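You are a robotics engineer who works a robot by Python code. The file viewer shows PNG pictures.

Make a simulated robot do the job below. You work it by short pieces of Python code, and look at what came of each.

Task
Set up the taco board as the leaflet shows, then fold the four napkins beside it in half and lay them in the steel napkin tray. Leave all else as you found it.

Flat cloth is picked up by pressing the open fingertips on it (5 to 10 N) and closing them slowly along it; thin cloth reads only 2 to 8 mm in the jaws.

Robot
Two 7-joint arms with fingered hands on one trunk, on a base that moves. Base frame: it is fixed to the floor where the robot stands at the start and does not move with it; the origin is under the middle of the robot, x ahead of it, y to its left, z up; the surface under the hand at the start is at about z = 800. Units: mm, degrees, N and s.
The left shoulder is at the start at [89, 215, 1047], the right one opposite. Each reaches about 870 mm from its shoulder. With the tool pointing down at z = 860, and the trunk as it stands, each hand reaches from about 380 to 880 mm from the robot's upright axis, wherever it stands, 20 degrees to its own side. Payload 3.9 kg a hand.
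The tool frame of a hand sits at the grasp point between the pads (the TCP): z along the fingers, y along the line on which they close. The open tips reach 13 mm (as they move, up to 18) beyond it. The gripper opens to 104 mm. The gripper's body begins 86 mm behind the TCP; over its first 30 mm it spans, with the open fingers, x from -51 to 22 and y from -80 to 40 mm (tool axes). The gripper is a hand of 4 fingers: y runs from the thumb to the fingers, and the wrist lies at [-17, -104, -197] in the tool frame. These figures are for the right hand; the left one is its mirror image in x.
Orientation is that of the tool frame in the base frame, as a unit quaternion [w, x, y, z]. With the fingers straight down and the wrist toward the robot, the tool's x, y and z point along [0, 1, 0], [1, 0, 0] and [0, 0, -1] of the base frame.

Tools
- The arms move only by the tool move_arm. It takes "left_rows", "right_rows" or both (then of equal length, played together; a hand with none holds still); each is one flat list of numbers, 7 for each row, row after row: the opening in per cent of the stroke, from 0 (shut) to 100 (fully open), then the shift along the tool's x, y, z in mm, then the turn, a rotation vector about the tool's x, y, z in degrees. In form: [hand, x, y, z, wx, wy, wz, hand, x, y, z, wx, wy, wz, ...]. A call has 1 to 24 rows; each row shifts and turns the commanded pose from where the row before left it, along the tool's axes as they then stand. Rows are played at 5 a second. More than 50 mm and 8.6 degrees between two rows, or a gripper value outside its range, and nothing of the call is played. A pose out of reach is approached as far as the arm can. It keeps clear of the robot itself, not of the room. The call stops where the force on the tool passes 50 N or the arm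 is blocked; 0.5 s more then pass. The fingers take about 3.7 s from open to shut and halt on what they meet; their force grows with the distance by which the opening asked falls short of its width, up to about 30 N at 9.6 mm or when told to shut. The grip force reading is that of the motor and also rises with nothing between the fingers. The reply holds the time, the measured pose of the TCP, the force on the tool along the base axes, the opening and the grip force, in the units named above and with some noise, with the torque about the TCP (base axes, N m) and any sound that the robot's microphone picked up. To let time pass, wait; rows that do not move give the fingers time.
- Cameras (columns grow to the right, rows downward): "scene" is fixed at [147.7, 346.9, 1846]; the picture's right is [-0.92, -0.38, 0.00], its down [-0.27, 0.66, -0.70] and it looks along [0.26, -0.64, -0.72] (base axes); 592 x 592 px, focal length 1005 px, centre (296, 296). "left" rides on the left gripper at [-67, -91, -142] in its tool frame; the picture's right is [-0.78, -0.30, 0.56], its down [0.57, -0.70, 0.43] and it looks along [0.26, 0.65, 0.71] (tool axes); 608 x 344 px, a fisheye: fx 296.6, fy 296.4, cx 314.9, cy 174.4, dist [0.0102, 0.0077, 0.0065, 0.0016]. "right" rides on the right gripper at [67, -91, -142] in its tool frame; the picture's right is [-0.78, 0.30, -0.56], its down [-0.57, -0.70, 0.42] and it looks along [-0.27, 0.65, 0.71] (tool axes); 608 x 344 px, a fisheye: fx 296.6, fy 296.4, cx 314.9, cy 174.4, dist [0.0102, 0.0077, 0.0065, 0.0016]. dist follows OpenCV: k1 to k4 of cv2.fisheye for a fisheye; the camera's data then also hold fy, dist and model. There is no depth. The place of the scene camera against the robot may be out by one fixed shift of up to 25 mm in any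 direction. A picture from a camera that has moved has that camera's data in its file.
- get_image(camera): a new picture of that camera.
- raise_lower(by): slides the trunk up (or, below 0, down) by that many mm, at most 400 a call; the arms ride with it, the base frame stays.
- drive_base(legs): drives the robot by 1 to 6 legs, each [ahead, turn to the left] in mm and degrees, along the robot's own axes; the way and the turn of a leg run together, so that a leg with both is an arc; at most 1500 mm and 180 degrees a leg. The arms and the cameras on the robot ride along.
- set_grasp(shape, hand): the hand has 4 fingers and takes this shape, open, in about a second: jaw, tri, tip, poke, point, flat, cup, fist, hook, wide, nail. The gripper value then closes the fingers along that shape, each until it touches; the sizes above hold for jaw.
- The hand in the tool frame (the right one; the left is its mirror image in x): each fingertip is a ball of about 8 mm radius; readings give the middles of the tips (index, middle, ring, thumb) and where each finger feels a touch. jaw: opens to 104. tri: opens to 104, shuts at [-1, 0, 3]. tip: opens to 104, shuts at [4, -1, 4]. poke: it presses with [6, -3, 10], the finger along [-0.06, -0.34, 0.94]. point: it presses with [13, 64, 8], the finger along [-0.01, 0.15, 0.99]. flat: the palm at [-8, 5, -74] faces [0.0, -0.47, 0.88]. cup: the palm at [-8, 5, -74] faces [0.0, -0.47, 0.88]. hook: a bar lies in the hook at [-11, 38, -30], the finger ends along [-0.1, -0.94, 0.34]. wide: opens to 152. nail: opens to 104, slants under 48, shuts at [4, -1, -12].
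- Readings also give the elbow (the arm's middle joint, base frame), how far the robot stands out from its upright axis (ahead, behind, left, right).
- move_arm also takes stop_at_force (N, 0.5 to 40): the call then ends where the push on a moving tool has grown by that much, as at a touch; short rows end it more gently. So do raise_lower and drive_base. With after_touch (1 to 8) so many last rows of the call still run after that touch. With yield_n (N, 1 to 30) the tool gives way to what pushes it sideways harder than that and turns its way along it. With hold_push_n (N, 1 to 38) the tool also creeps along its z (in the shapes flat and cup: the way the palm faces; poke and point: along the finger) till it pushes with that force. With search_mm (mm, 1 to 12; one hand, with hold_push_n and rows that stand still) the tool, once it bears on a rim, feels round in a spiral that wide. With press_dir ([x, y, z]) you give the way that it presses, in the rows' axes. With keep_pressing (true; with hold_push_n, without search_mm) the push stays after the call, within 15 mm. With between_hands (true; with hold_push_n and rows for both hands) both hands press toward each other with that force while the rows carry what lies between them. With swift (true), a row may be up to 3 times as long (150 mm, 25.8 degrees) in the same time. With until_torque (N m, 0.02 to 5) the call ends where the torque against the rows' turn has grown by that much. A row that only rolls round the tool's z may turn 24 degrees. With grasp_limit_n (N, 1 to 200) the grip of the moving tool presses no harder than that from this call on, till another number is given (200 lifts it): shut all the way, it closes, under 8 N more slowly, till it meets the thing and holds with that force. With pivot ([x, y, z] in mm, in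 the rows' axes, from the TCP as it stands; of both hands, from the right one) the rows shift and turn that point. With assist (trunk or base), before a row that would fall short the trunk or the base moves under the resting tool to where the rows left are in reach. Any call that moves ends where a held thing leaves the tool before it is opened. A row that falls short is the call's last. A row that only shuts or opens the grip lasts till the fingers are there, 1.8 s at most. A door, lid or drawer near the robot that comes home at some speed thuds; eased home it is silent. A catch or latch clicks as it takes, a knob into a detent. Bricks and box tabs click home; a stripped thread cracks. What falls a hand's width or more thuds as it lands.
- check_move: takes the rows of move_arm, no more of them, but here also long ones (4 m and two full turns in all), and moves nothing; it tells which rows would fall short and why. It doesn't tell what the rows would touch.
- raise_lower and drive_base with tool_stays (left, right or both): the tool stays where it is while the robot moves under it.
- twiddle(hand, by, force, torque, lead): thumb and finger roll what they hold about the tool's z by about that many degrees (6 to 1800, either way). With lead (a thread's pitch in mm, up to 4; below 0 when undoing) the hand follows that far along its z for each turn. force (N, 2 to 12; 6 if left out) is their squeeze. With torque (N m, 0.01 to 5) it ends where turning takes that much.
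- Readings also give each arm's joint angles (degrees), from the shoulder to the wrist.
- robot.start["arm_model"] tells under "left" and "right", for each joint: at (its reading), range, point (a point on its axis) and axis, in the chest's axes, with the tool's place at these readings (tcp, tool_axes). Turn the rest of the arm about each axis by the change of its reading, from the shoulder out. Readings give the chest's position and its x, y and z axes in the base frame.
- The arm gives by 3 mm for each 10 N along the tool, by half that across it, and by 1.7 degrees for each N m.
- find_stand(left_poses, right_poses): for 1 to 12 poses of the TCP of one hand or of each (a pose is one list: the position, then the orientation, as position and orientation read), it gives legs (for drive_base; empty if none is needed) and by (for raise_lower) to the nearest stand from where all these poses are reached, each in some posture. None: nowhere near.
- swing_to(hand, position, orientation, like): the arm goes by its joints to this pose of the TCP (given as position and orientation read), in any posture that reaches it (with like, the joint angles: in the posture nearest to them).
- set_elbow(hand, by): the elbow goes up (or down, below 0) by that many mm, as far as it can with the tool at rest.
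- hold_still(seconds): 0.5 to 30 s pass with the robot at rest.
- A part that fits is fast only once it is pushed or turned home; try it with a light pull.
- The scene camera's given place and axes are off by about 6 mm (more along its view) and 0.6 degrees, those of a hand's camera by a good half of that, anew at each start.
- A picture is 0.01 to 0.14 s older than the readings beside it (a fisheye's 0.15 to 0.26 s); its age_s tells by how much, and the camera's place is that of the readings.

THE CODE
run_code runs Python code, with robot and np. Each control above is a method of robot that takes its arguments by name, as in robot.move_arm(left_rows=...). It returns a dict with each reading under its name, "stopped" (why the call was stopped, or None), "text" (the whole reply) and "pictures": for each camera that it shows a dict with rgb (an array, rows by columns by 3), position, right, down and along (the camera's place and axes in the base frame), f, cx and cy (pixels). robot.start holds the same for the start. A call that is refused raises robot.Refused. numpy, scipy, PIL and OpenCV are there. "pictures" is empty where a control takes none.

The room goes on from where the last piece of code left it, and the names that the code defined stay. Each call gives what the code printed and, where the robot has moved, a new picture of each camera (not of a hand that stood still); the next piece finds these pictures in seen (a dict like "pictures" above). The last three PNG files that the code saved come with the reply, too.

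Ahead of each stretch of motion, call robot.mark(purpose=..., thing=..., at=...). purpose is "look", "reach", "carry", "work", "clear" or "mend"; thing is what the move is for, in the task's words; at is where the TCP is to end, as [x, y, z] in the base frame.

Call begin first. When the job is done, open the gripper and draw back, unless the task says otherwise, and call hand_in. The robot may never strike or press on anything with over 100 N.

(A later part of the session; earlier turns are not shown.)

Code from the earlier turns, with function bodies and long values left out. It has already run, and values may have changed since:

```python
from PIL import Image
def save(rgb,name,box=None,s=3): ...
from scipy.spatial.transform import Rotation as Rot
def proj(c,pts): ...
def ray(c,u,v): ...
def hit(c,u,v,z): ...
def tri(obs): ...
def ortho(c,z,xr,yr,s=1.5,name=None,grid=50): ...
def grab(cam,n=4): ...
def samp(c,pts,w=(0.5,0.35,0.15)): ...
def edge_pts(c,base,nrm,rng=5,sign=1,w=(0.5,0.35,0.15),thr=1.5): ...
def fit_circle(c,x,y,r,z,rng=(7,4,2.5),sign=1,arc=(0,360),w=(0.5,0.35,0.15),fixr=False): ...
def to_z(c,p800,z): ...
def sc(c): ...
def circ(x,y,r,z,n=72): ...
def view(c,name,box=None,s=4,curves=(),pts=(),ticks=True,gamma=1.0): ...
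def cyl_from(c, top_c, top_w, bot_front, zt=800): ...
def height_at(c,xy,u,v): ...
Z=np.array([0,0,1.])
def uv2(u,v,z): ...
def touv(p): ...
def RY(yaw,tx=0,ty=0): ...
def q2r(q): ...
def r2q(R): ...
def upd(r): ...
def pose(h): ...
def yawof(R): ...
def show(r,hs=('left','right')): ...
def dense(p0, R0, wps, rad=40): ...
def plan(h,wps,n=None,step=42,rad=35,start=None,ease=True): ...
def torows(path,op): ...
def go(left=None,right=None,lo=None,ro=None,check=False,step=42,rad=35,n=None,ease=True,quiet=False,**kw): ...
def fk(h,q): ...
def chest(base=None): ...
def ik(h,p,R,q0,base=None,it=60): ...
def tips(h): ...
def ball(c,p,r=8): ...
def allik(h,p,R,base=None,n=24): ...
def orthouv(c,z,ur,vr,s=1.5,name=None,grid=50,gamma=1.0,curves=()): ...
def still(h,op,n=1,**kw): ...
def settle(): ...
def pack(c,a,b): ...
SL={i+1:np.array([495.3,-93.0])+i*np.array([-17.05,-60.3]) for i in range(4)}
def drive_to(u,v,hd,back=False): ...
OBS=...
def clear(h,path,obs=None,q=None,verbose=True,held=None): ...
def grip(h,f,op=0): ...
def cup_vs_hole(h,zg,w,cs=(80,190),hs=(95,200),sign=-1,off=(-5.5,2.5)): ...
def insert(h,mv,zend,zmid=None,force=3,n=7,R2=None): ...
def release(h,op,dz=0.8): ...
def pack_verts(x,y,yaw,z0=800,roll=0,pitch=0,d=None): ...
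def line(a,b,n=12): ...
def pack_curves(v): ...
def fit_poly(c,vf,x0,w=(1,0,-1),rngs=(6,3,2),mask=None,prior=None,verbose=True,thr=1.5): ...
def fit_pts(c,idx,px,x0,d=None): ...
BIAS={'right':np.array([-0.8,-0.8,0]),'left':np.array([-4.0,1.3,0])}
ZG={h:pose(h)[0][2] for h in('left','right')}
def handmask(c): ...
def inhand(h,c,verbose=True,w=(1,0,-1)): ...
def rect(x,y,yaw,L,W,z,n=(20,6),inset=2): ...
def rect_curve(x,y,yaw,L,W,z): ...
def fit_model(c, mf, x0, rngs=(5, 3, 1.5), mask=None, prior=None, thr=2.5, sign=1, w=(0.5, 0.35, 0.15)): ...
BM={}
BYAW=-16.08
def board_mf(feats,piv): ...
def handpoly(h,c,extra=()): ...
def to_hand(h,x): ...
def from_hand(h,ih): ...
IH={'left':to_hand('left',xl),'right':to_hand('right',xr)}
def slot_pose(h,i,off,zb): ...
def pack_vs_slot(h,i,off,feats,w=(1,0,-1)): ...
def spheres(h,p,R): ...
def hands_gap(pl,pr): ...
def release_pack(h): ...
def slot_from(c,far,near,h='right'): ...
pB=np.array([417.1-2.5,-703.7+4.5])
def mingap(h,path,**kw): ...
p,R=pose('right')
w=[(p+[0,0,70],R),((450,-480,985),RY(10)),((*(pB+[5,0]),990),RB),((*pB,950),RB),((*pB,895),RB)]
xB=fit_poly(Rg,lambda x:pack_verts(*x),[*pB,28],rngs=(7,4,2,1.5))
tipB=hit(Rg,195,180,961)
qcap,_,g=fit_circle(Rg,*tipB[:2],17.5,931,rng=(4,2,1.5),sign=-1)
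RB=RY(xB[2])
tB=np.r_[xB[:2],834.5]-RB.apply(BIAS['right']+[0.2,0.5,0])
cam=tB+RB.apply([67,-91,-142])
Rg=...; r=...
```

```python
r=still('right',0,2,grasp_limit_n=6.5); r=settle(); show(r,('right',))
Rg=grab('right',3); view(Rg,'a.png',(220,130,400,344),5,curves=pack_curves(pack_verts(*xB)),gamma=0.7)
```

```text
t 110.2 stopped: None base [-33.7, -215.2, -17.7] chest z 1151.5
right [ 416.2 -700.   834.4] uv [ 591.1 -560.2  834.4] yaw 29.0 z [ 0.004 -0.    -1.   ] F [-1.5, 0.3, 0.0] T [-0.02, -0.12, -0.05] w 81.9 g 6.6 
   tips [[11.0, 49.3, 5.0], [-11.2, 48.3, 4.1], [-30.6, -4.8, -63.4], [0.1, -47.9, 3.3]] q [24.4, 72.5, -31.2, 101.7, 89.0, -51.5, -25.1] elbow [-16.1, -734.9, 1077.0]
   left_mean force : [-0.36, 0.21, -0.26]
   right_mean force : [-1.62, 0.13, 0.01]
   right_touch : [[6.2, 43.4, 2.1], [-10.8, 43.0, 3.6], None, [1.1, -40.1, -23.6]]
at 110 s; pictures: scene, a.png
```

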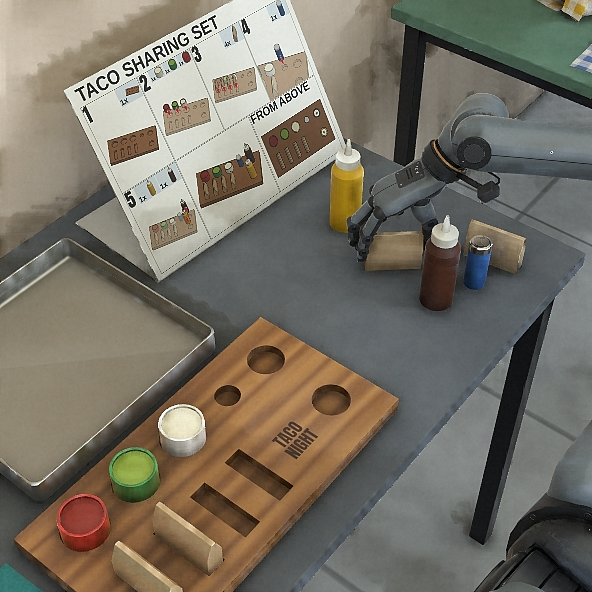

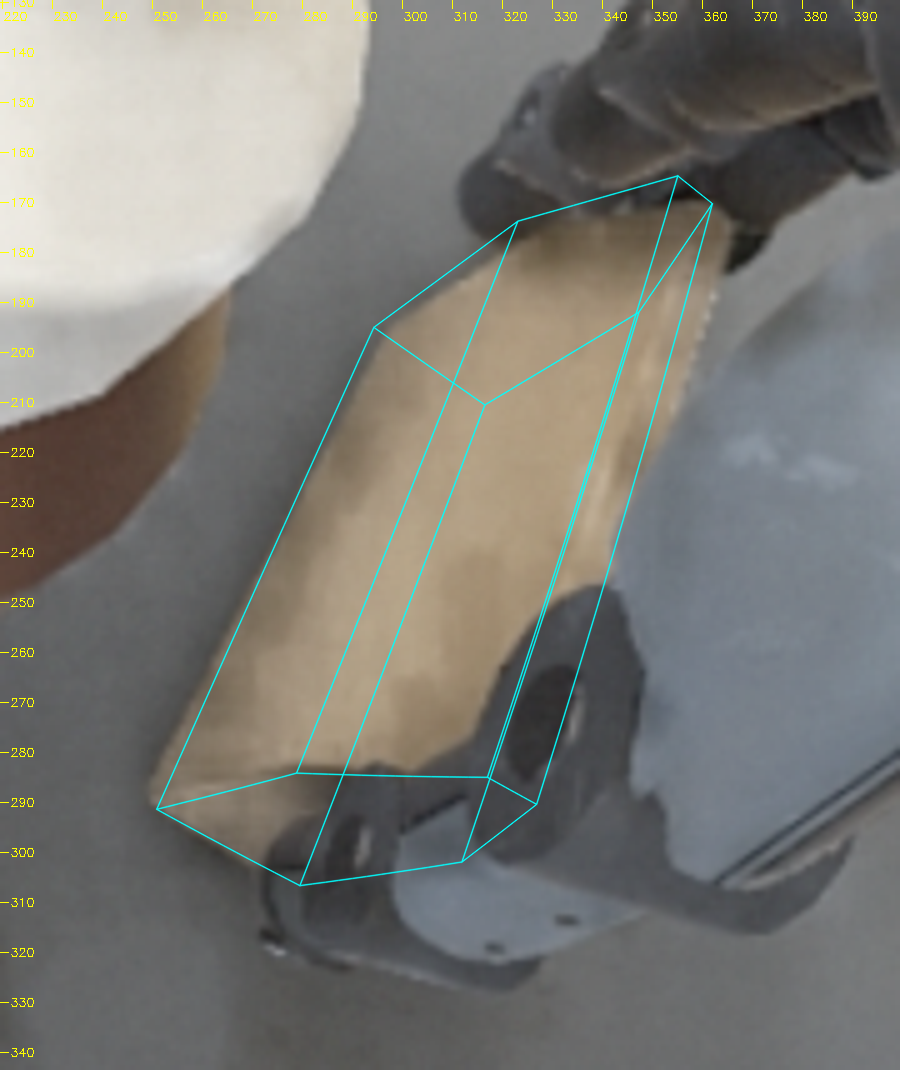

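```python
ZG['right']=pose('right')[0][2]
robot.mark(purpose='carry',thing='taco pack',at=[*SL[3],847])
r=go(right=[(pose('right')[0]+[0,0,40],pose('right')[1])],n=4,quiet=True); r=settle(); show(r,('right',))
Rg=grab('right',3); xr=inhand('right',Rg); IH['right']=to_hand('right',xr); print(IH['right'][0].round(1))
view(Rg,'b.png',(220,130,400,344),4.5,curves=pack_curves(pack_verts(*xr)),gamma=0.7)
assert r['right_mean force'][2]<-1.8 and abs(xr[4])<4 and abs(xr[5])<4
OFFS=np.array([-8.3,0.0])
def level_pose(h,i,off,zb,dyaw=1.0):
    Rp=Rot.from_euler('z',BYAW+dyaw,degrees=True); Rh=Rp*IH[h][1].inv()
    return np.r_[BM[i][:2]+off,zb+30]-Rh.apply(IH[h][0]),Rh
t,Rh=level_pose('right',3,OFFS,831); p,R=pose('right'); print(t,yawof(Rh),Rh.as_matrix()[:,2])
w=[(np.r_[p[:2]+[2,0],950],R),(np.r_[p[:2]+[10,0],995],R),((450,-520,990),RY(10)),(np.r_[t[:2],915],Rh),(t,Rh)]
g=mingap('right',plan('right',w,step=15),held=[((0,s,15),22,'pack') for s in(-30,0,30)])
assert g>=20
r=go(right=w,quiet=True,step=38); r=settle(); show(r,('right',))
c=grab('right',3); x=from_hand('right',IH['right']); v=pack_verts(*x); print(x.round(1))
i1=view(c,None,(225,175,315,330),7,gamma=0.8); i2=view(c,None,(225,175,315,330),7,gamma=0.8,curves=pack_curves(v))
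Image.fromarray(np.hstack([i1,i2])).save('a.png')
```

```text
t 111.9 stopped: None base [-33.7, -215.2, -17.7] chest z 1151.5
right [ 416.7 -699.9  874.7] uv [ 591.5 -560.   874.7] yaw 29.0 z [ 0.002 -0.001 -1.   ] F [-0.1, 0.2, -2.4] T [0.01, -0.04, -0.01] w 82.0 g 6.1 
   tips [[11.0, 49.3, 5.0], [-11.2, 48.3, 4.1], [-30.6, -4.8, -63.4], [-0.4, -47.1, 3.4]] q [25.8, 75.4, -28.4, 104.1, 91.5, -54.9, -23.0] elbow [-18.0, -739.1, 1093.1]
   left_mean force : [-0.33, 0.23, -0.19]
   right_mean force : [-0.26, 0.1, -2.58]
   right_touch : [[7.6, 43.3, 3.2], [-11.5, 43.2, 3.7], None, [0.6, -40.5, -23.5]]
fit [ 416.  -701.7   26.1  840.3    1.8   -2.3] n 100 inl 0.98
[-1.2 -1.5  4.4]
[ 454.91483456 -212.3341509   865.282691  ] -12.289445130462232 [-0.04628381 -0.02235725 -0.99867811]
margin 15 err 0.0 q [ 90.  20. -95. 107.  49. -79. 110.] {'brown': (38, 'thumbtip'), 'browncap': (34, 'pack'), 'brownsh': (29, 'pack'), 'yellow': (48, 'ring'), 'yellowcap': (36, 'ring'), 'yellowsh': (40, 'ring'), 'shaker': (45, 'thumbtip')}
t 116.7 stopped: None base [-33.7, -215.2, -17.7] chest z 1150.7
right [ 455.3 -212.3  866.3] uv [495.9 -80.3 866.3] yaw -12.3 z [-0.049 -0.019 -0.999] F [-0.5, 0.4, -2.2] T [-0.05, -0.09, -0.02] w 83.9 g 6.9 
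   tips [[11.0, 49.3, 5.0], [-11.2, 48.3, 4.1], [-30.6, -4.8, -63.4], [1.0, -48.1, 3.3]] q [62.5, 13.6, -75.9, 103.6, 28.2, -95.9, 89.8] elbow [230.0, -525.9, 1027.0]
   left_mean force : [-0.44, 0.38, -0.14]
   right_mean force : [-0.46, 0.24, -2.17]
   right_touch : [[7.1, 43.5, 1.7], [-11.0, 42.8, 4.0], None, [1.0, -40.0, -23.0]]
[ 453.4 -213.3  -15.1  832.     0.1    0.2]
at 117 s; pictures: scene, right, b.png, a.png
```

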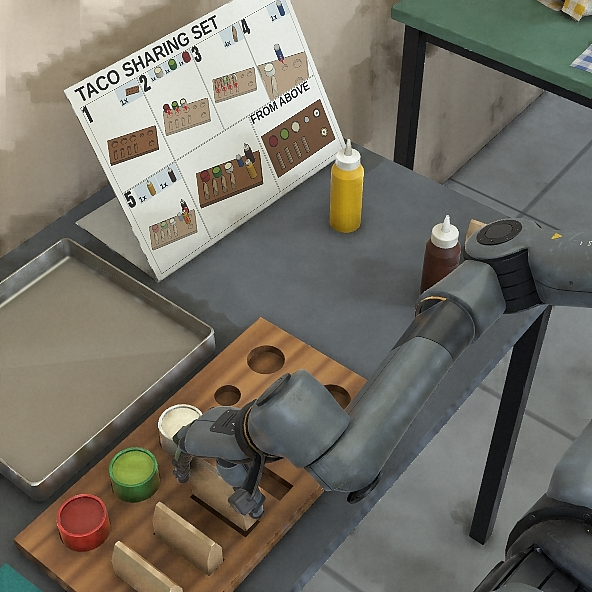

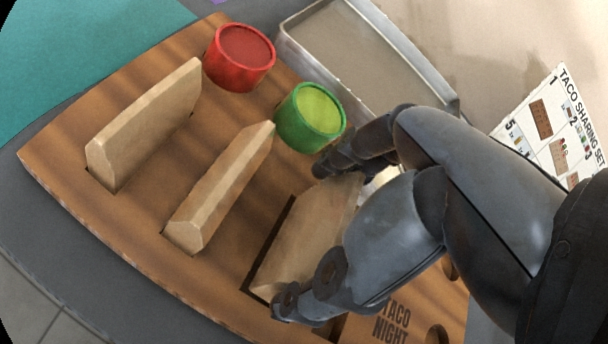

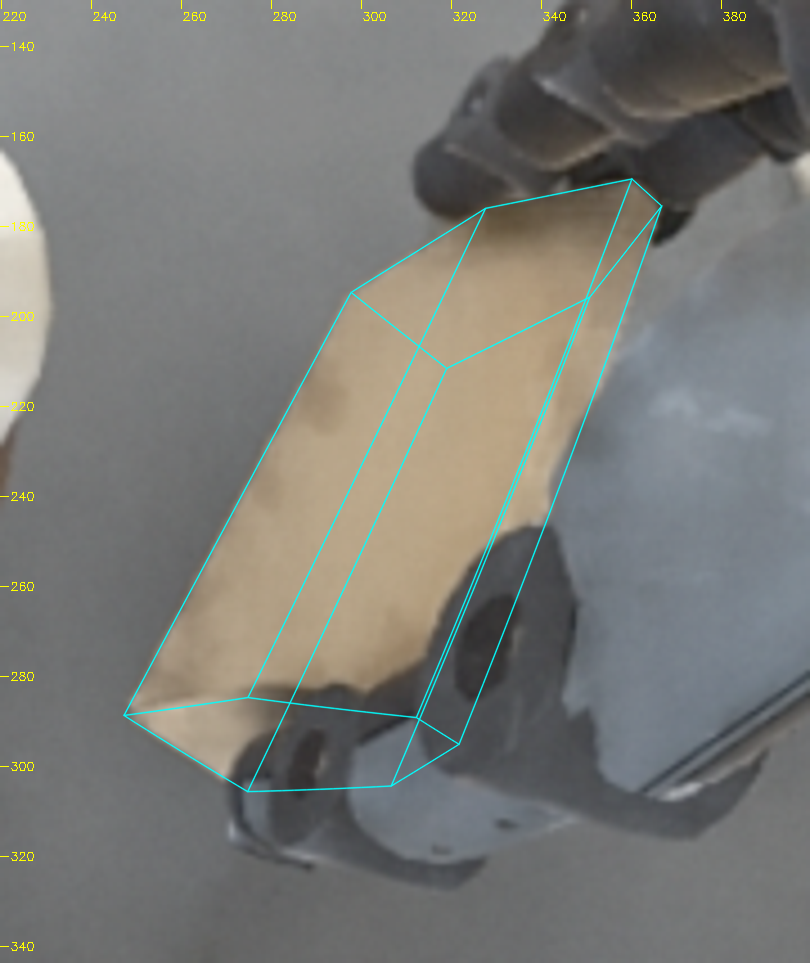

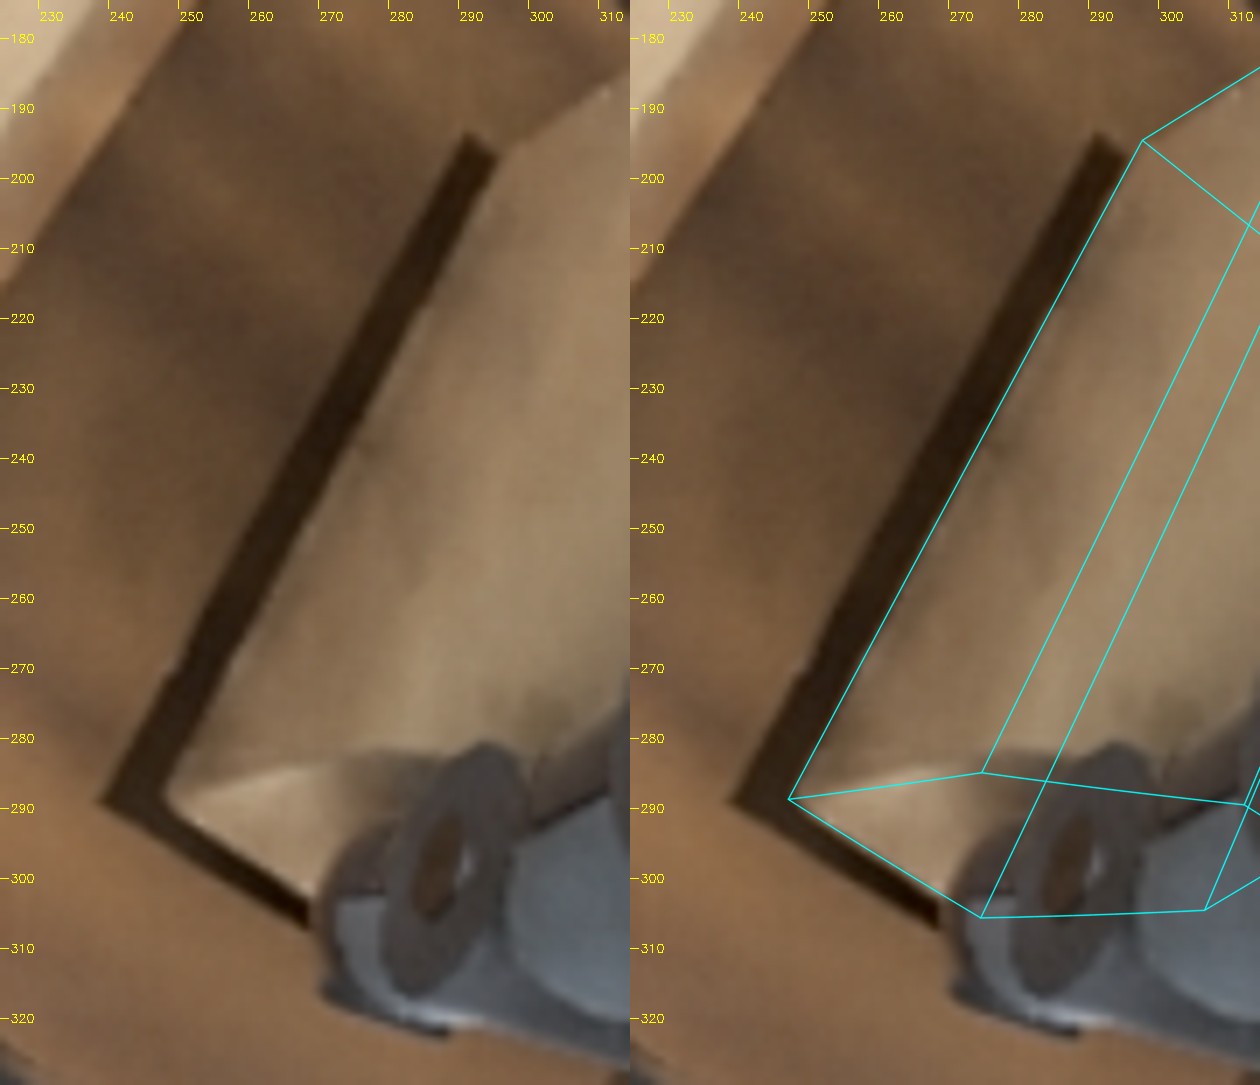

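```python
def slot_from(c,far,near,z=826.3):
    a=hit(c,*far,z); b=hit(c,*near,z); e=(a-b)/np.linalg.norm(a-b); f=np.cross(Z,e)
    return (a+b)/2-12.4*f,np.degrees(np.arctan2(e[1],e[0])),np.linalg.norm(a-b)
sc_,sy,sl=slot_from(c,(291,193),(238.3,289)); bot=v[[0,1,6,7]].mean(0); mv=(sc_-bot)[:2]
print(sc_.round(1),round(sy,1),round(sl,1),'pack bottom',bot.round(1),'move',mv.round(1),'turn',round(sy-x[2],1))
assert np.linalg.norm(mv)<4
p,R=pose('right')
z=insert('right',mv,840,zmid=864.5,R2=Rot.from_euler('z',sy-x[2],degrees=True)*R,n=9)
```

```text
[ 453.5 -211.1  826.3] -14.8 85.1 pack bottom [ 453.3 -213.2  832. ] move [0.2 2. ] turn 0.3
t 118.8 stopped: stopped in row 8 (right hand): the force on the tool changed by as much as was asked; the commanded pose now lies on the row's line, as far along as the tool got base [-33.7, -215.2, -17.7] chest z 1151.1
right [ 455.4 -210.   848.7] uv [495.4 -78.1 848.7] yaw -12.3 z [-0.046 -0.022 -0.999] F [-0.4, 0.1, -1.5] T [0.0, -0.12, 0.02] w 81.2 g 6.7 
   tips [[11.0, 49.3, 5.0], [-10.8, 48.0, 4.0], [-30.6, -4.8, -63.4], [0.2, -47.9, 3.3]] q [62.2, 13.3, -78.1, 102.0, 27.3, -93.8, 91.0] elbow [229.0, -523.8, 1025.0]
   right_touch : [[7.2, 43.0, 1.8], [-10.6, 42.2, 4.0], None, [-1.3, -40.8, 4.2]]
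   right joints allow a turn about the tool's z of : [90.0, -170.0]
   stopped in row 8 (right hand) : the force on the tool changed by as much as was asked; the commanded pose now lies on the row's line, as far along as the tool got
at 119 s; pictures: scene, right
```

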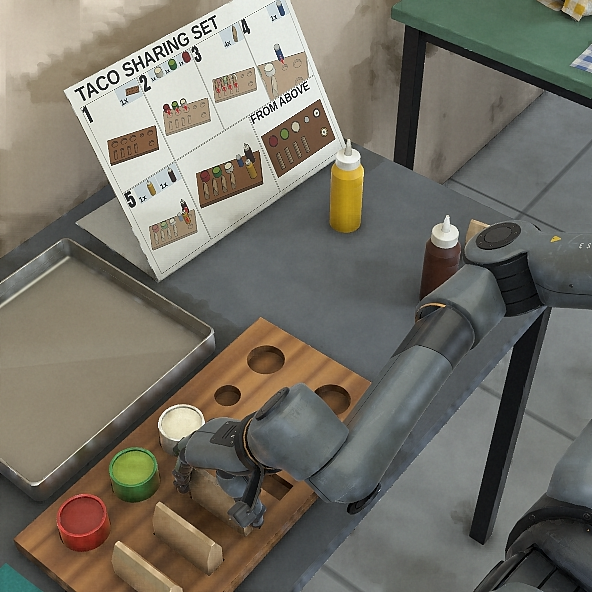

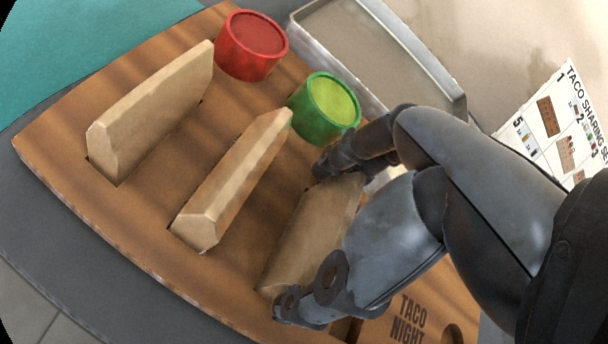

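```python
robot.mark(purpose='clear',thing='taco pack',at=[455,-210,915])
r=release_pack('right'); PLACED=[1,2,3]
p,R=pose('right'); RD=RY(-6); pD=np.array([281.,-767.5])
w=[(p+[0,0,70],R),((440,-500,1000),RY(0)),((*(pD+[12,-3]),1010),RD),((*pD,950),RD),((*pD,900),RD)]
g=mingap('right',plan('right',w,step=15)); rr=go(right=w,check=True)
assert g>=20 and 'every row is in reach' in rr['text']
robot.mark(purpose='reach',thing='taco pack',at=[*pD,834])
r=go(right=w,ro=100,quiet=True); r=settle(); show(r,('right',))
Rg=grab('right',3)
xD=fit_poly(Rg,lambda x:pack_verts(*x),[*pD,-6],rngs=(7,4,2,1.5))
view(Rg,'a.png',(100,130,400,344),4.5,curves=pack_curves(pack_verts(*xD)),gamma=0.8)
```

```text
margin 6 err 0.0 q [ 45. 120. -73. 129.  80. -19.  24.] {'brown': (44, 'thumbtip'), 'shaker': (41, 'idxtip')}
20 rows; every row is in reach
right fingertips at the last pose, as now bent (base frame): [[343.0, -763.0, 897.0], [341.0, -786.0, 896.0], [274.0, -798.0, 954.0], [224.0, -763.0, 899.0]]
t 127.0 stopped: None base [-33.7, -215.2, -17.6] chest z 1151.1
right [ 282.7 -768.3  900.2] uv [ 481.2 -662.3  900.2] yaw -5.6 z [-0.003  0.    -1.   ] F [-0.2, 0.0, -0.2] T [0.0, -0.05, 0.0] w 94.6 g 0.1 
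   tips [[11.6, 60.0, 3.3], [-10.4, 59.6, 3.5], [-30.5, -7.9, -54.5], [0.1, -60.3, 0.4]] q [-25.0, 72.9, 18.6, 124.4, 68.9, -56.7, 10.2] elbow [-167.1, -701.8, 1080.0]
   left_mean force : [-0.24, 0.49, -0.26]
   right_mean force : [-0.34, 0.14, -0.2]
fit [ 282.7 -768.6   -6.1] n 144 inl 0.85
at 129 s; pictures: scene, right, a.png
```

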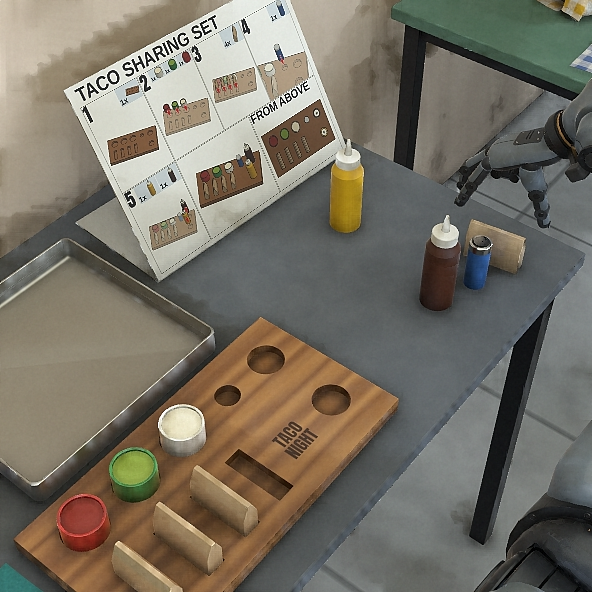

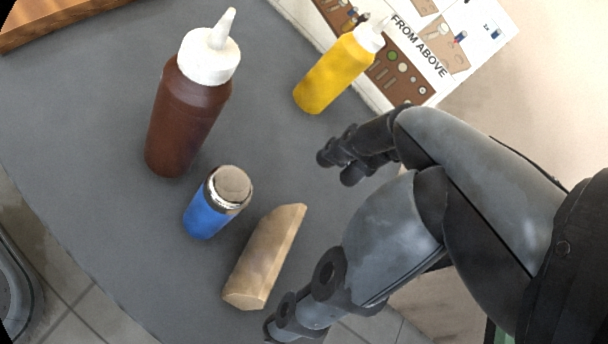

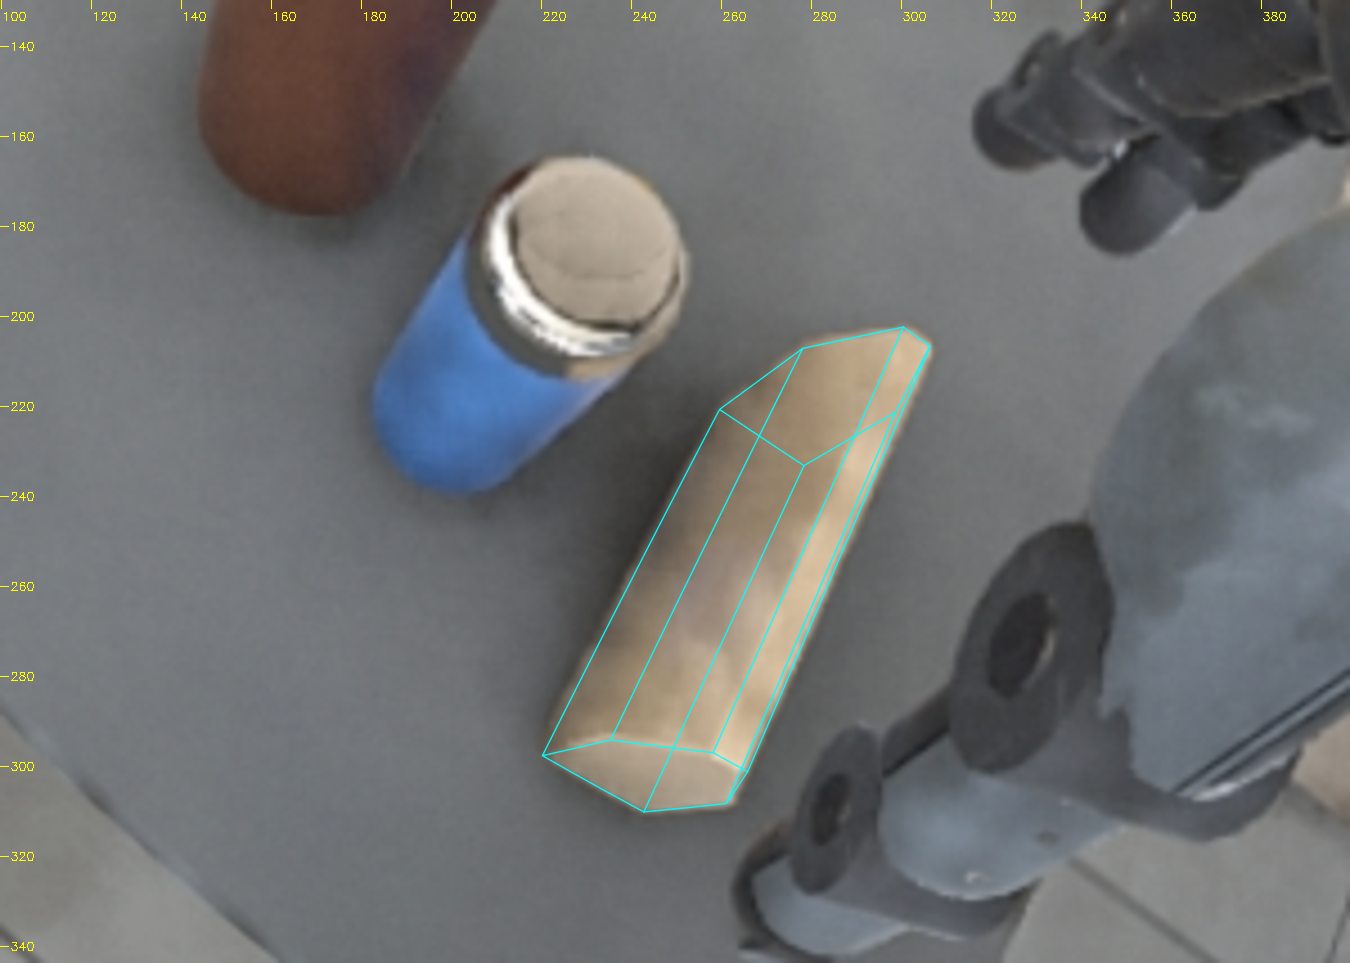

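```python
xD=fit_poly(Rg,lambda x:pack_verts(*x),[*xD,800],rngs=(2,1.5),prior=np.array([0,0,0,.7]))
Rshk=Rg
RD=RY(xD[2]); tD=np.r_[xD[:2],834.5+0.5*(xD[3]-800)]-RD.apply(BIAS['right']+[0.2,-0.3,0])
r=go(right=[(tD+[0,0,38],RD),(tD,RD)],n=6,rad=10,quiet=True)
r=grip('right',6); ZG['right']=pose('right')[0][2]-(xD[3]-800)*0.5
if sum(t is not None for t in r['right_touch'])>=3:
    robot.mark(purpose='carry',thing='taco pack',at=[*SL[4],847])
    r=go(right=[(pose('right')[0]+[0,0,60],pose('right')[1])],n=4,quiet=True); r=settle(); show(r,('right',))
    Rg=grab('right',3); xr=inhand('right',Rg); IH['right']=to_hand('right',xr); print(IH['right'][0].round(1))
    view(Rg,'a.png',(220,130,400,344),4.5,curves=pack_curves(pack_verts(*xr)),gamma=0.7)
```

```text
fit [ 281.5 -767.1   -6.7  804.3] n 146 inl 0.96
t 134.6 stopped: None base [-33.7, -215.2, -17.7] chest z 1151.1
right [ 283.1 -767.1  837.1] uv [ 481.3 -661.   837.1] yaw -6.8 z [-0.001  0.001 -1.   ] F [-1.6, 0.0, 0.2] T [-0.04, -0.16, -0.02] w 79.4 g 5.7 
   tips [[10.7, 47.1, 4.2], [-10.9, 48.2, 5.1], [-30.1, -6.6, -62.3], [0.5, -48.9, 3.5]] q [-23.2, 69.7, 7.8, 121.3, 60.1, -50.1, 11.8] elbow [-166.1, -696.0, 1058.0]
   left_mean force : [-0.19, 0.54, -0.24]
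   right_mean force : [-1.46, -0.26, 0.14]
   right_touch : [[10.7, 42.2, 2.4], [-11.1, 42.9, 3.8], None, [1.1, -42.2, -20.9]]
t 136.4 stopped: None base [-33.7, -215.2, -17.7] chest z 1151.1
right [ 283.4 -767.3  896.6] uv [ 481.6 -661.1  896.6] yaw -6.8 z [-0.004  0.002 -1.   ] F [-0.6, 0.5, -2.3] T [-0.06, -0.11, -0.05] w 79.4 g 6.1 
   tips [[10.7, 47.1, 4.2], [-10.9, 48.2, 5.1], [-30.4, -4.6, -63.9], [0.5, -48.9, 3.5]] q [-24.7, 72.5, 17.7, 124.8, 67.1, -56.7, 12.1] elbow [-167.0, -702.0, 1076.8]
   left_mean force : [-0.17, 0.36, -0.24]
   right_mean force : [-0.53, 0.29, -2.4]
   right_touch : [[10.7, 42.5, 4.2], [-11.0, 41.9, 3.9], None, [1.0, -41.6, -21.9]]
fit [ 280.  -767.5   -5.8  861.     0.    -1.6] n 101 inl 0.98
[-0.6 -3.3  5.6]
at 136 s; pictures: scene, right, a.png
```

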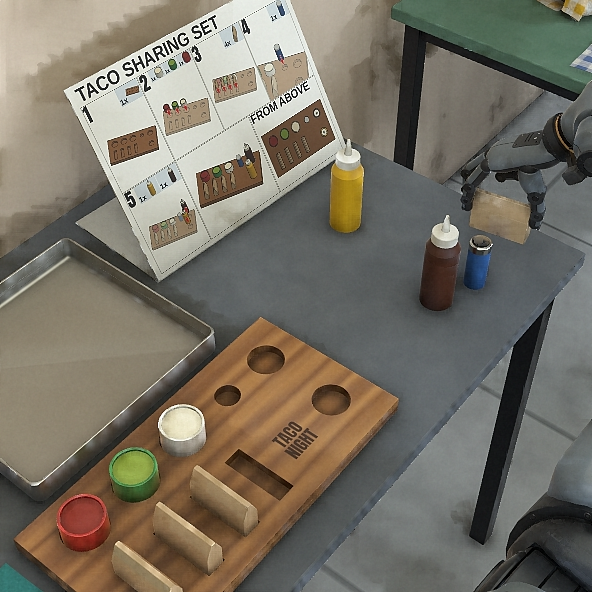

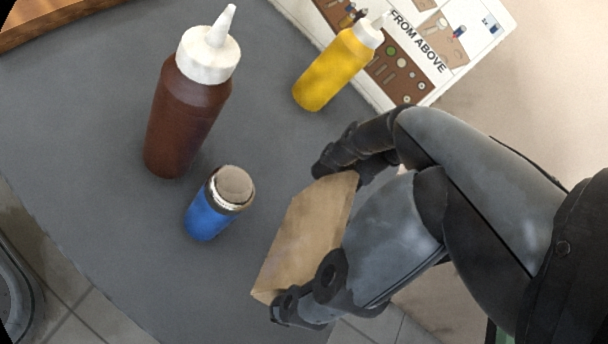

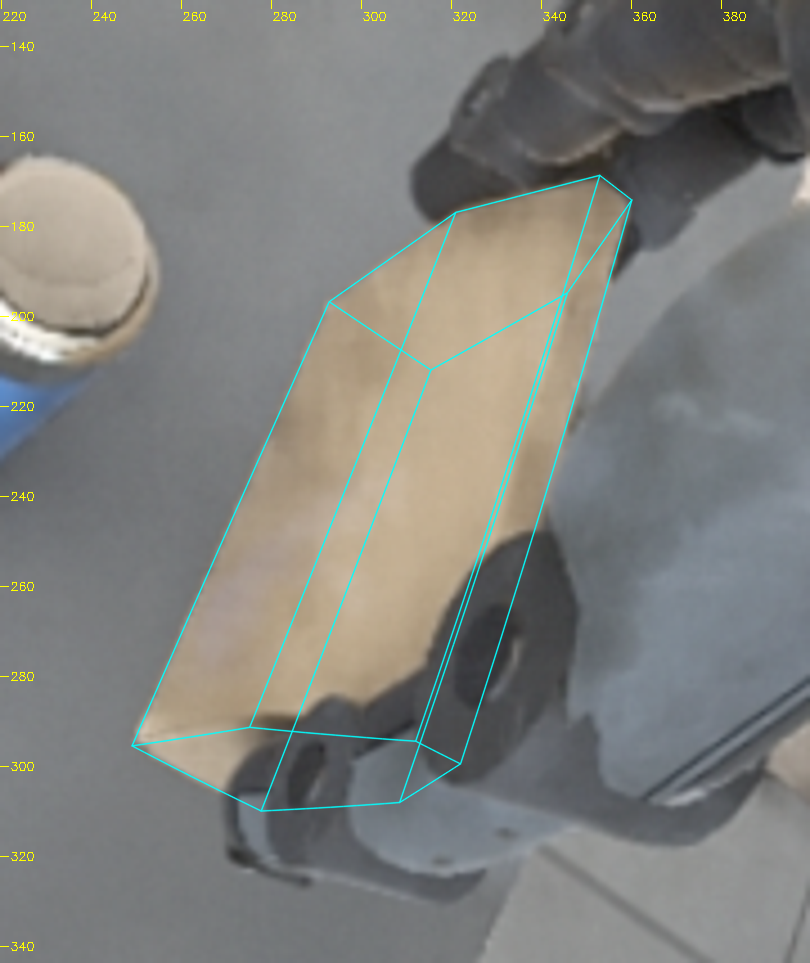

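```python
t,Rh=level_pose('right',4,np.array([-7.6,2.6]),830.5,dyaw=1.2); p,R=pose('right')
w=[(np.r_[p[:2]+[5,-3],1025],R),((435,-520,1025),RY(0)),(np.r_[t[:2],920],Rh),(t,Rh)]
g=mingap('right',plan('right',w,step=15),held=[((0,s,15),22,'pack') for s in(-30,0,30)]); rr=go(right=w,check=True,step=38)
assert g>=20 and 'every row is in reach' in rr['text']
r=go(right=w,quiet=True,step=38); r=settle(); show(r,('right',))
c=grab('right',3); x=from_hand('right',IH['right']); v=pack_verts(*x); print(x.round(1))
i1=view(c,None,(225,175,315,330),7,gamma=0.8); i2=view(c,None,(225,175,315,330),7,gamma=0.8,curves=pack_curves(v))
Image.fromarray(np.hstack([i1,i2])).save('a.png')
```

```text
margin 2 err 292.2 q [-64. 145.  65. 129.  50. -62. 129.] {'brown': (27, 'pack'), 'shaker': (13, 'pack')}
21 rows; every row is in reach
right fingertips at the last pose, as now bent (base frame): [[488.0, -273.0, 860.0], [483.0, -295.0, 860.0], [429.0, -299.0, 930.0], [393.0, -258.0, 864.0]]
Traceback (most recent call last):
  File "code49", line 5, in <module>
    assert g>=20 and 'every row is in reach' in rr['text']
           ^^^^^^^^^^^^^^^^^^^^^^^^^^^^^^^^^^^^^^^^^^^^^^^
AssertionError
at 136 s; pictures: scene
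```

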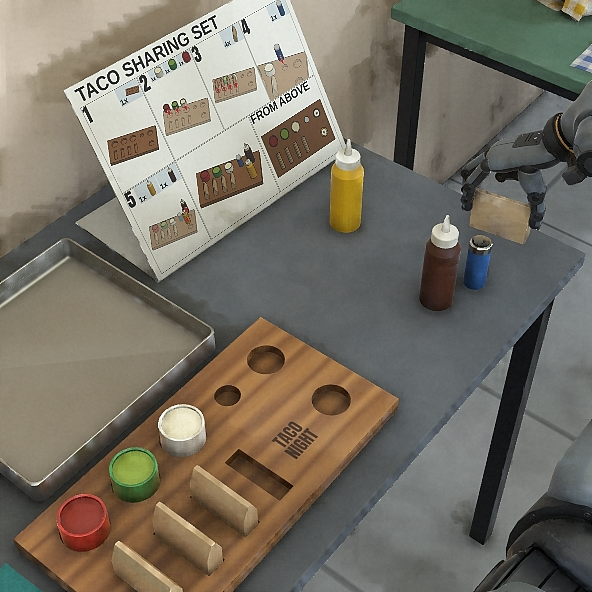

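```python
w=[(np.r_[p[:2]+[12,-5],1000],R),((400,-730,1025),RY(0)),((465,-520,1010),RY(0)),(np.r_[t[:2],920],Rh),(t,Rh)]
g=mingap('right',plan('right',w,step=15),held=[((0,s,22),14,'pack') for s in(-30,-15,0,15,30)]); rr=go(right=w,check=True,step=40)
assert g>=18 and 'every row is in reach' in rr['text']
r=go(right=w,quiet=True,step=40); r=settle(); show(r,('right',))
c=grab('right',3); x=from_hand('right',IH['right']); v=pack_verts(*x); print(x.round(1))
i1=view(c,None,(225,175,315,330),7,gamma=0.8); i2=view(c,None,(225,175,315,330),7,gamma=0.8,curves=pack_curves(v))
Image.fromarray(np.hstack([i1,i2])).save('a.png')
```

```text
margin 15 err 0.0 q [ 84.  31. -95. 117.  44. -81. 111.] {'brown': (44, 'pack'), 'shaker': (21, 'pack')}
20 rows; every row is in reach
right fingertips at the last pose, as now bent (base frame): [[488.0, -274.0, 860.0], [483.0, -295.0, 860.0], [429.0, -299.0, 930.0], [393.0, -258.0, 864.0]]
t 141.3 stopped: None base [-33.7, -215.2, -17.7] chest z 1151.1
right [ 440.6 -270.9  865.2] uv [ 497.7 -140.7  865.2] yaw -16.0 z [-0.025  0.006 -1.   ] F [-0.3, 0.0, -2.2] T [0.01, -0.06, 0.01] w 79.4 g 5.7 
   tips [[10.7, 47.1, 4.2], [-10.9, 48.2, 5.1], [-30.4, -4.6, -63.9], [0.5, -48.9, 3.5]] q [56.7, 23.7, -74.3, 113.8, 24.4, -96.8, 91.3] elbow [201.0, -577.0, 1015.0]
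   left_mean force : [-0.2, 0.31, -0.2]
   right_mean force : [-0.31, 0.17, -2.13]
   right_touch : [[10.5, 42.2, 4.2], [-10.5, 42.0, 4.1], None, [0.8, -41.1, -20.9]]
[ 437.1 -270.6  -15.   829.7   -0.1   -0.4]
at 141 s; pictures: scene, right, a.png
```

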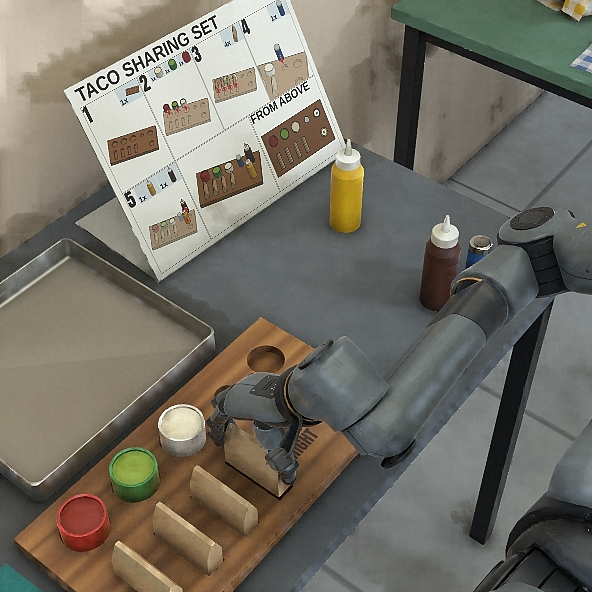

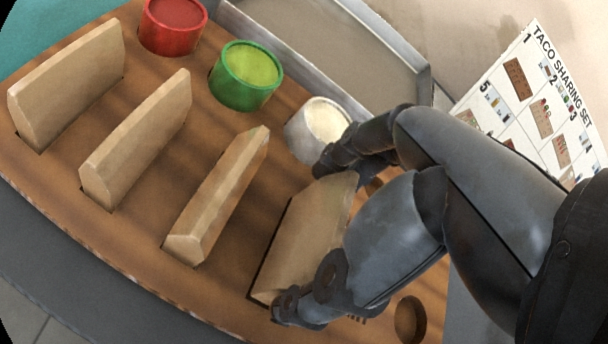

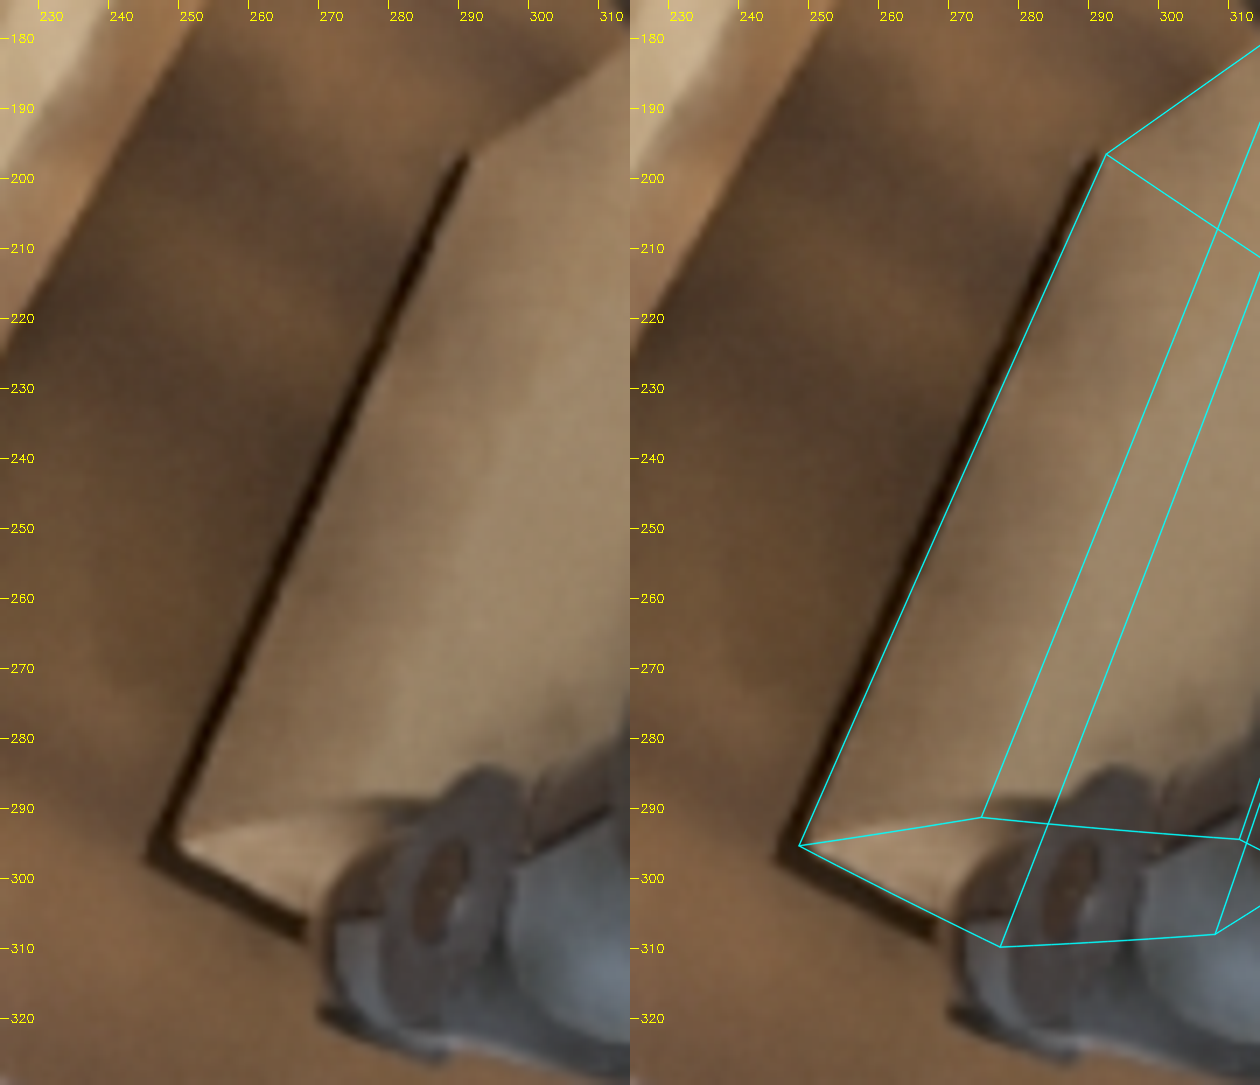

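```python
sc_,sy,sl=slot_from(c,(290,195.7),(245,297.6)); bot=v[[0,1,6,7]].mean(0); mv=(sc_-bot)[:2]
print(sc_.round(1),round(sy,1),round(sl,1),'pack bottom',bot.round(1),'move',mv.round(1),'turn',round(sy-x[2],1))
assert np.linalg.norm(mv)<3
p,R=pose('right')
z=insert('right',mv+[0,0.3],840,zmid=863.5,R2=Rot.from_euler('z',sy-x[2],degrees=True)*R,n=8)
def cyl_verts(x,y,z0,prof,n=24,tx=0,ty=0,zc=None):
    a=np.linspace(0,2*np.pi,n,endpoint=False); v=np.vstack([np.stack([r*np.cos(a),r*np.sin(a),np.full(n,h,float)],1) for r,h in prof])
    return Rot.from_euler('xy',[tx,ty],degrees=True).apply(v)+[x,y,z0]
xs=fit_poly(Rshk,lambda x:cyl_verts(x[0],x[1],x[2],[(x[3],0),(x[3],66)],n=36),[294.5,-713,803,16],w=(-1,0,1),rngs=(4,2,1.5),prior=np.array([0,0,1,0]),thr=4)
view(Rshk,'a.png',(170,150,270,250),9,curves=[circ(*xs[:2],xs[3],xs[2]+h) for h in(0,66,77)]+[circ(*xs[:2],12,xs[2]+81)])
```

```text
[ 437.2 -271.2  826.3] -14.7 85.6 pack bottom [ 437.3 -270.7  829.7] move [-0.1 -0.6] turn 0.2
t 143.2 stopped: stopped in row 7 (right hand): the force on the tool changed by as much as was asked; the commanded pose now lies on the row's line, as far along as the tool got base [-33.7, -215.2, -17.7] chest z 1151.0
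right [ 439.9 -270.7  849.7] uv [ 497.  -140.7  849.7] yaw -15.9 z [-0.025  0.006 -1.   ] F [-0.9, 0.4, -1.0] T [-0.04, -0.13, -0.02] w 79.2 g 6.1 
   tips [[10.7, 47.1, 4.2], [-10.9, 48.2, 5.1], [-30.4, -4.6, -63.9], [-0.2, -50.3, 2.5]] q [55.5, 23.5, -75.8, 112.6, 22.7, -95.2, 91.7] elbow [196.7, -576.0, 1008.9]
   right_touch : [[10.8, 42.0, 4.0], [-11.2, 42.5, 4.3], None, [0.6, -42.2, -21.0]]
   right joints allow a turn about the tool's z of : [80.0, -250.0]
   stopped in row 7 (right hand) : the force on the tool changed by as much as was asked; the commanded pose now lies on the row's line, as far along as the tool got
fit [ 295.  -712.5  803.    15.9] n 53 inl 0.89
at 143 s; pictures: scene, right, a.png
```

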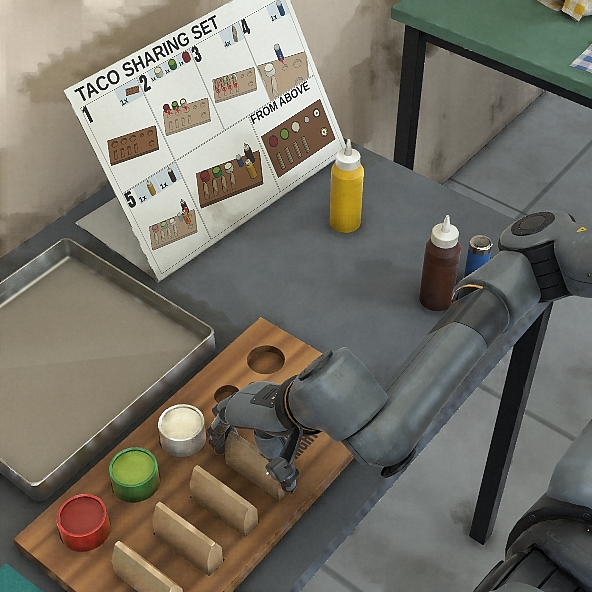

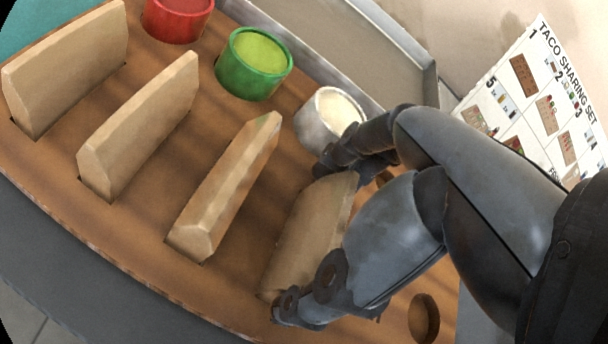

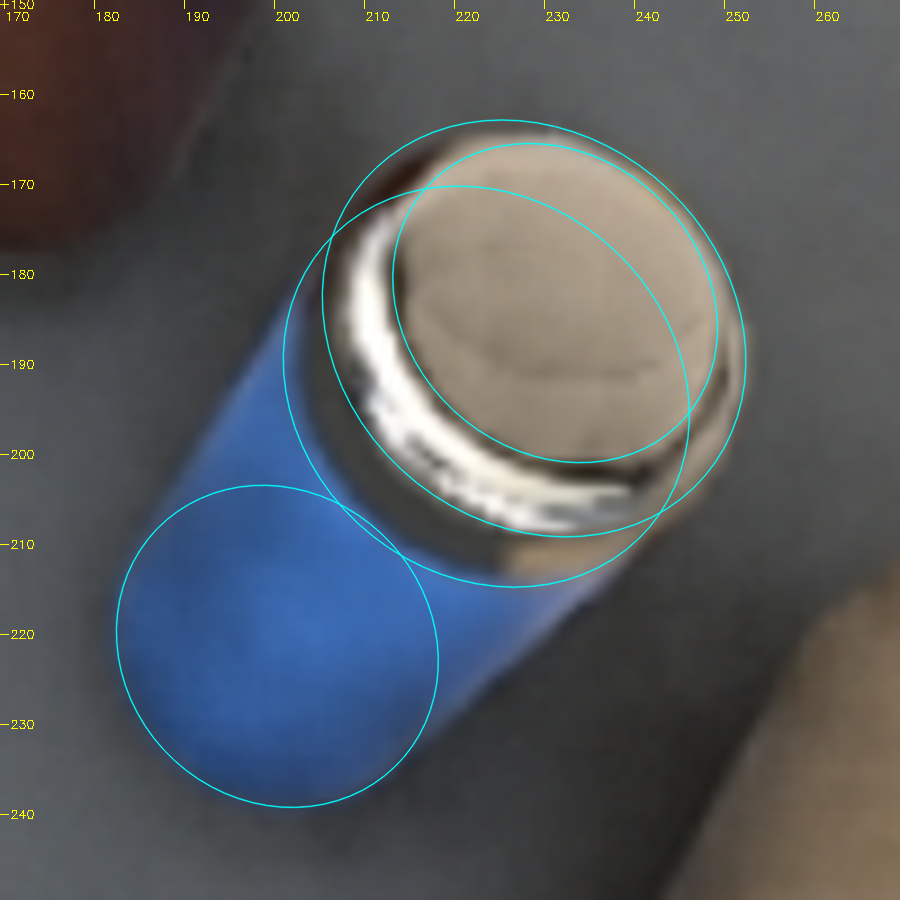

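```python
robot.mark(purpose='clear',thing='taco pack',at=[440,-271,915])
r=release_pack('right'); PLACED=[1,2,3,4]
del OBS['shaker']
for k in('brown','browncap','brownsh'): OBS[k]=(335.5,-660,*OBS[k][2:])
ps=np.array([295.,-712.5])
for y in(-25,-35,-45,-55):
    print(y,end=' '); clear('right',[(np.r_[ps,z],RY(y)) for z in(1000,960,920,890,862)],q=[-10,70,0,125,60,-60,20])
p,R=pose('right'); RS=RY(-35)
w=[(p+[0,0,70],R),((440,-500,1000),RY(-16)),((*(ps+[25,-25]),1010),RS),((*(ps+[0,-3]),960),RS),((*ps,910),RS)]
g=mingap('right',plan('right',w,step=15)); rr=go(right=w,check=True)
```

```text
-25 margin 6 err 0.0 q [-21.  72.   0. 133.  37. -60.  50.] {'brown': (38, 'palm2'), 'browncap': (33, 'palm2'), 'brownsh': (28, 'idx')}
-35 margin 5 err 0.0 q [-19.  76.  -4. 134.  32. -64.  65.] {'brown': (40, 'palm2'), 'browncap': (35, 'palm2'), 'brownsh': (37, 'idx')}
-45 margin 4 err 0.0 q [-14.  81. -11. 134.  30. -69.  80.] {'brown': (42, 'palm'), 'browncap': (37, 'palm2'), 'brownsh': (39, 'thumbbase')}
-55 margin 4 err 0.0 q [ -6.  85. -19. 135.  30. -75.  93.] {'brown': (38, 'palm'), 'browncap': (30, 'thumbbase'), 'brownsh': (33, 'thumbbase')}
margin 2 err 0.0 q [ 29. 118. -57. 140.  41. -42.  90.] {'brown': (45, 'thumbtip'), 'browncap': (47, 'idx'), 'brownsh': (43, 'idxtip')}
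18 rows; every row is in reach
right fingertips at the last pose, as now bent (base frame): [[353.0, -737.0, 908.0], [341.0, -756.0, 906.0], [275.0, -734.0, 964.0], [248.0, -679.0, 909.0]]
at 146 s; pictures: scene, right
```

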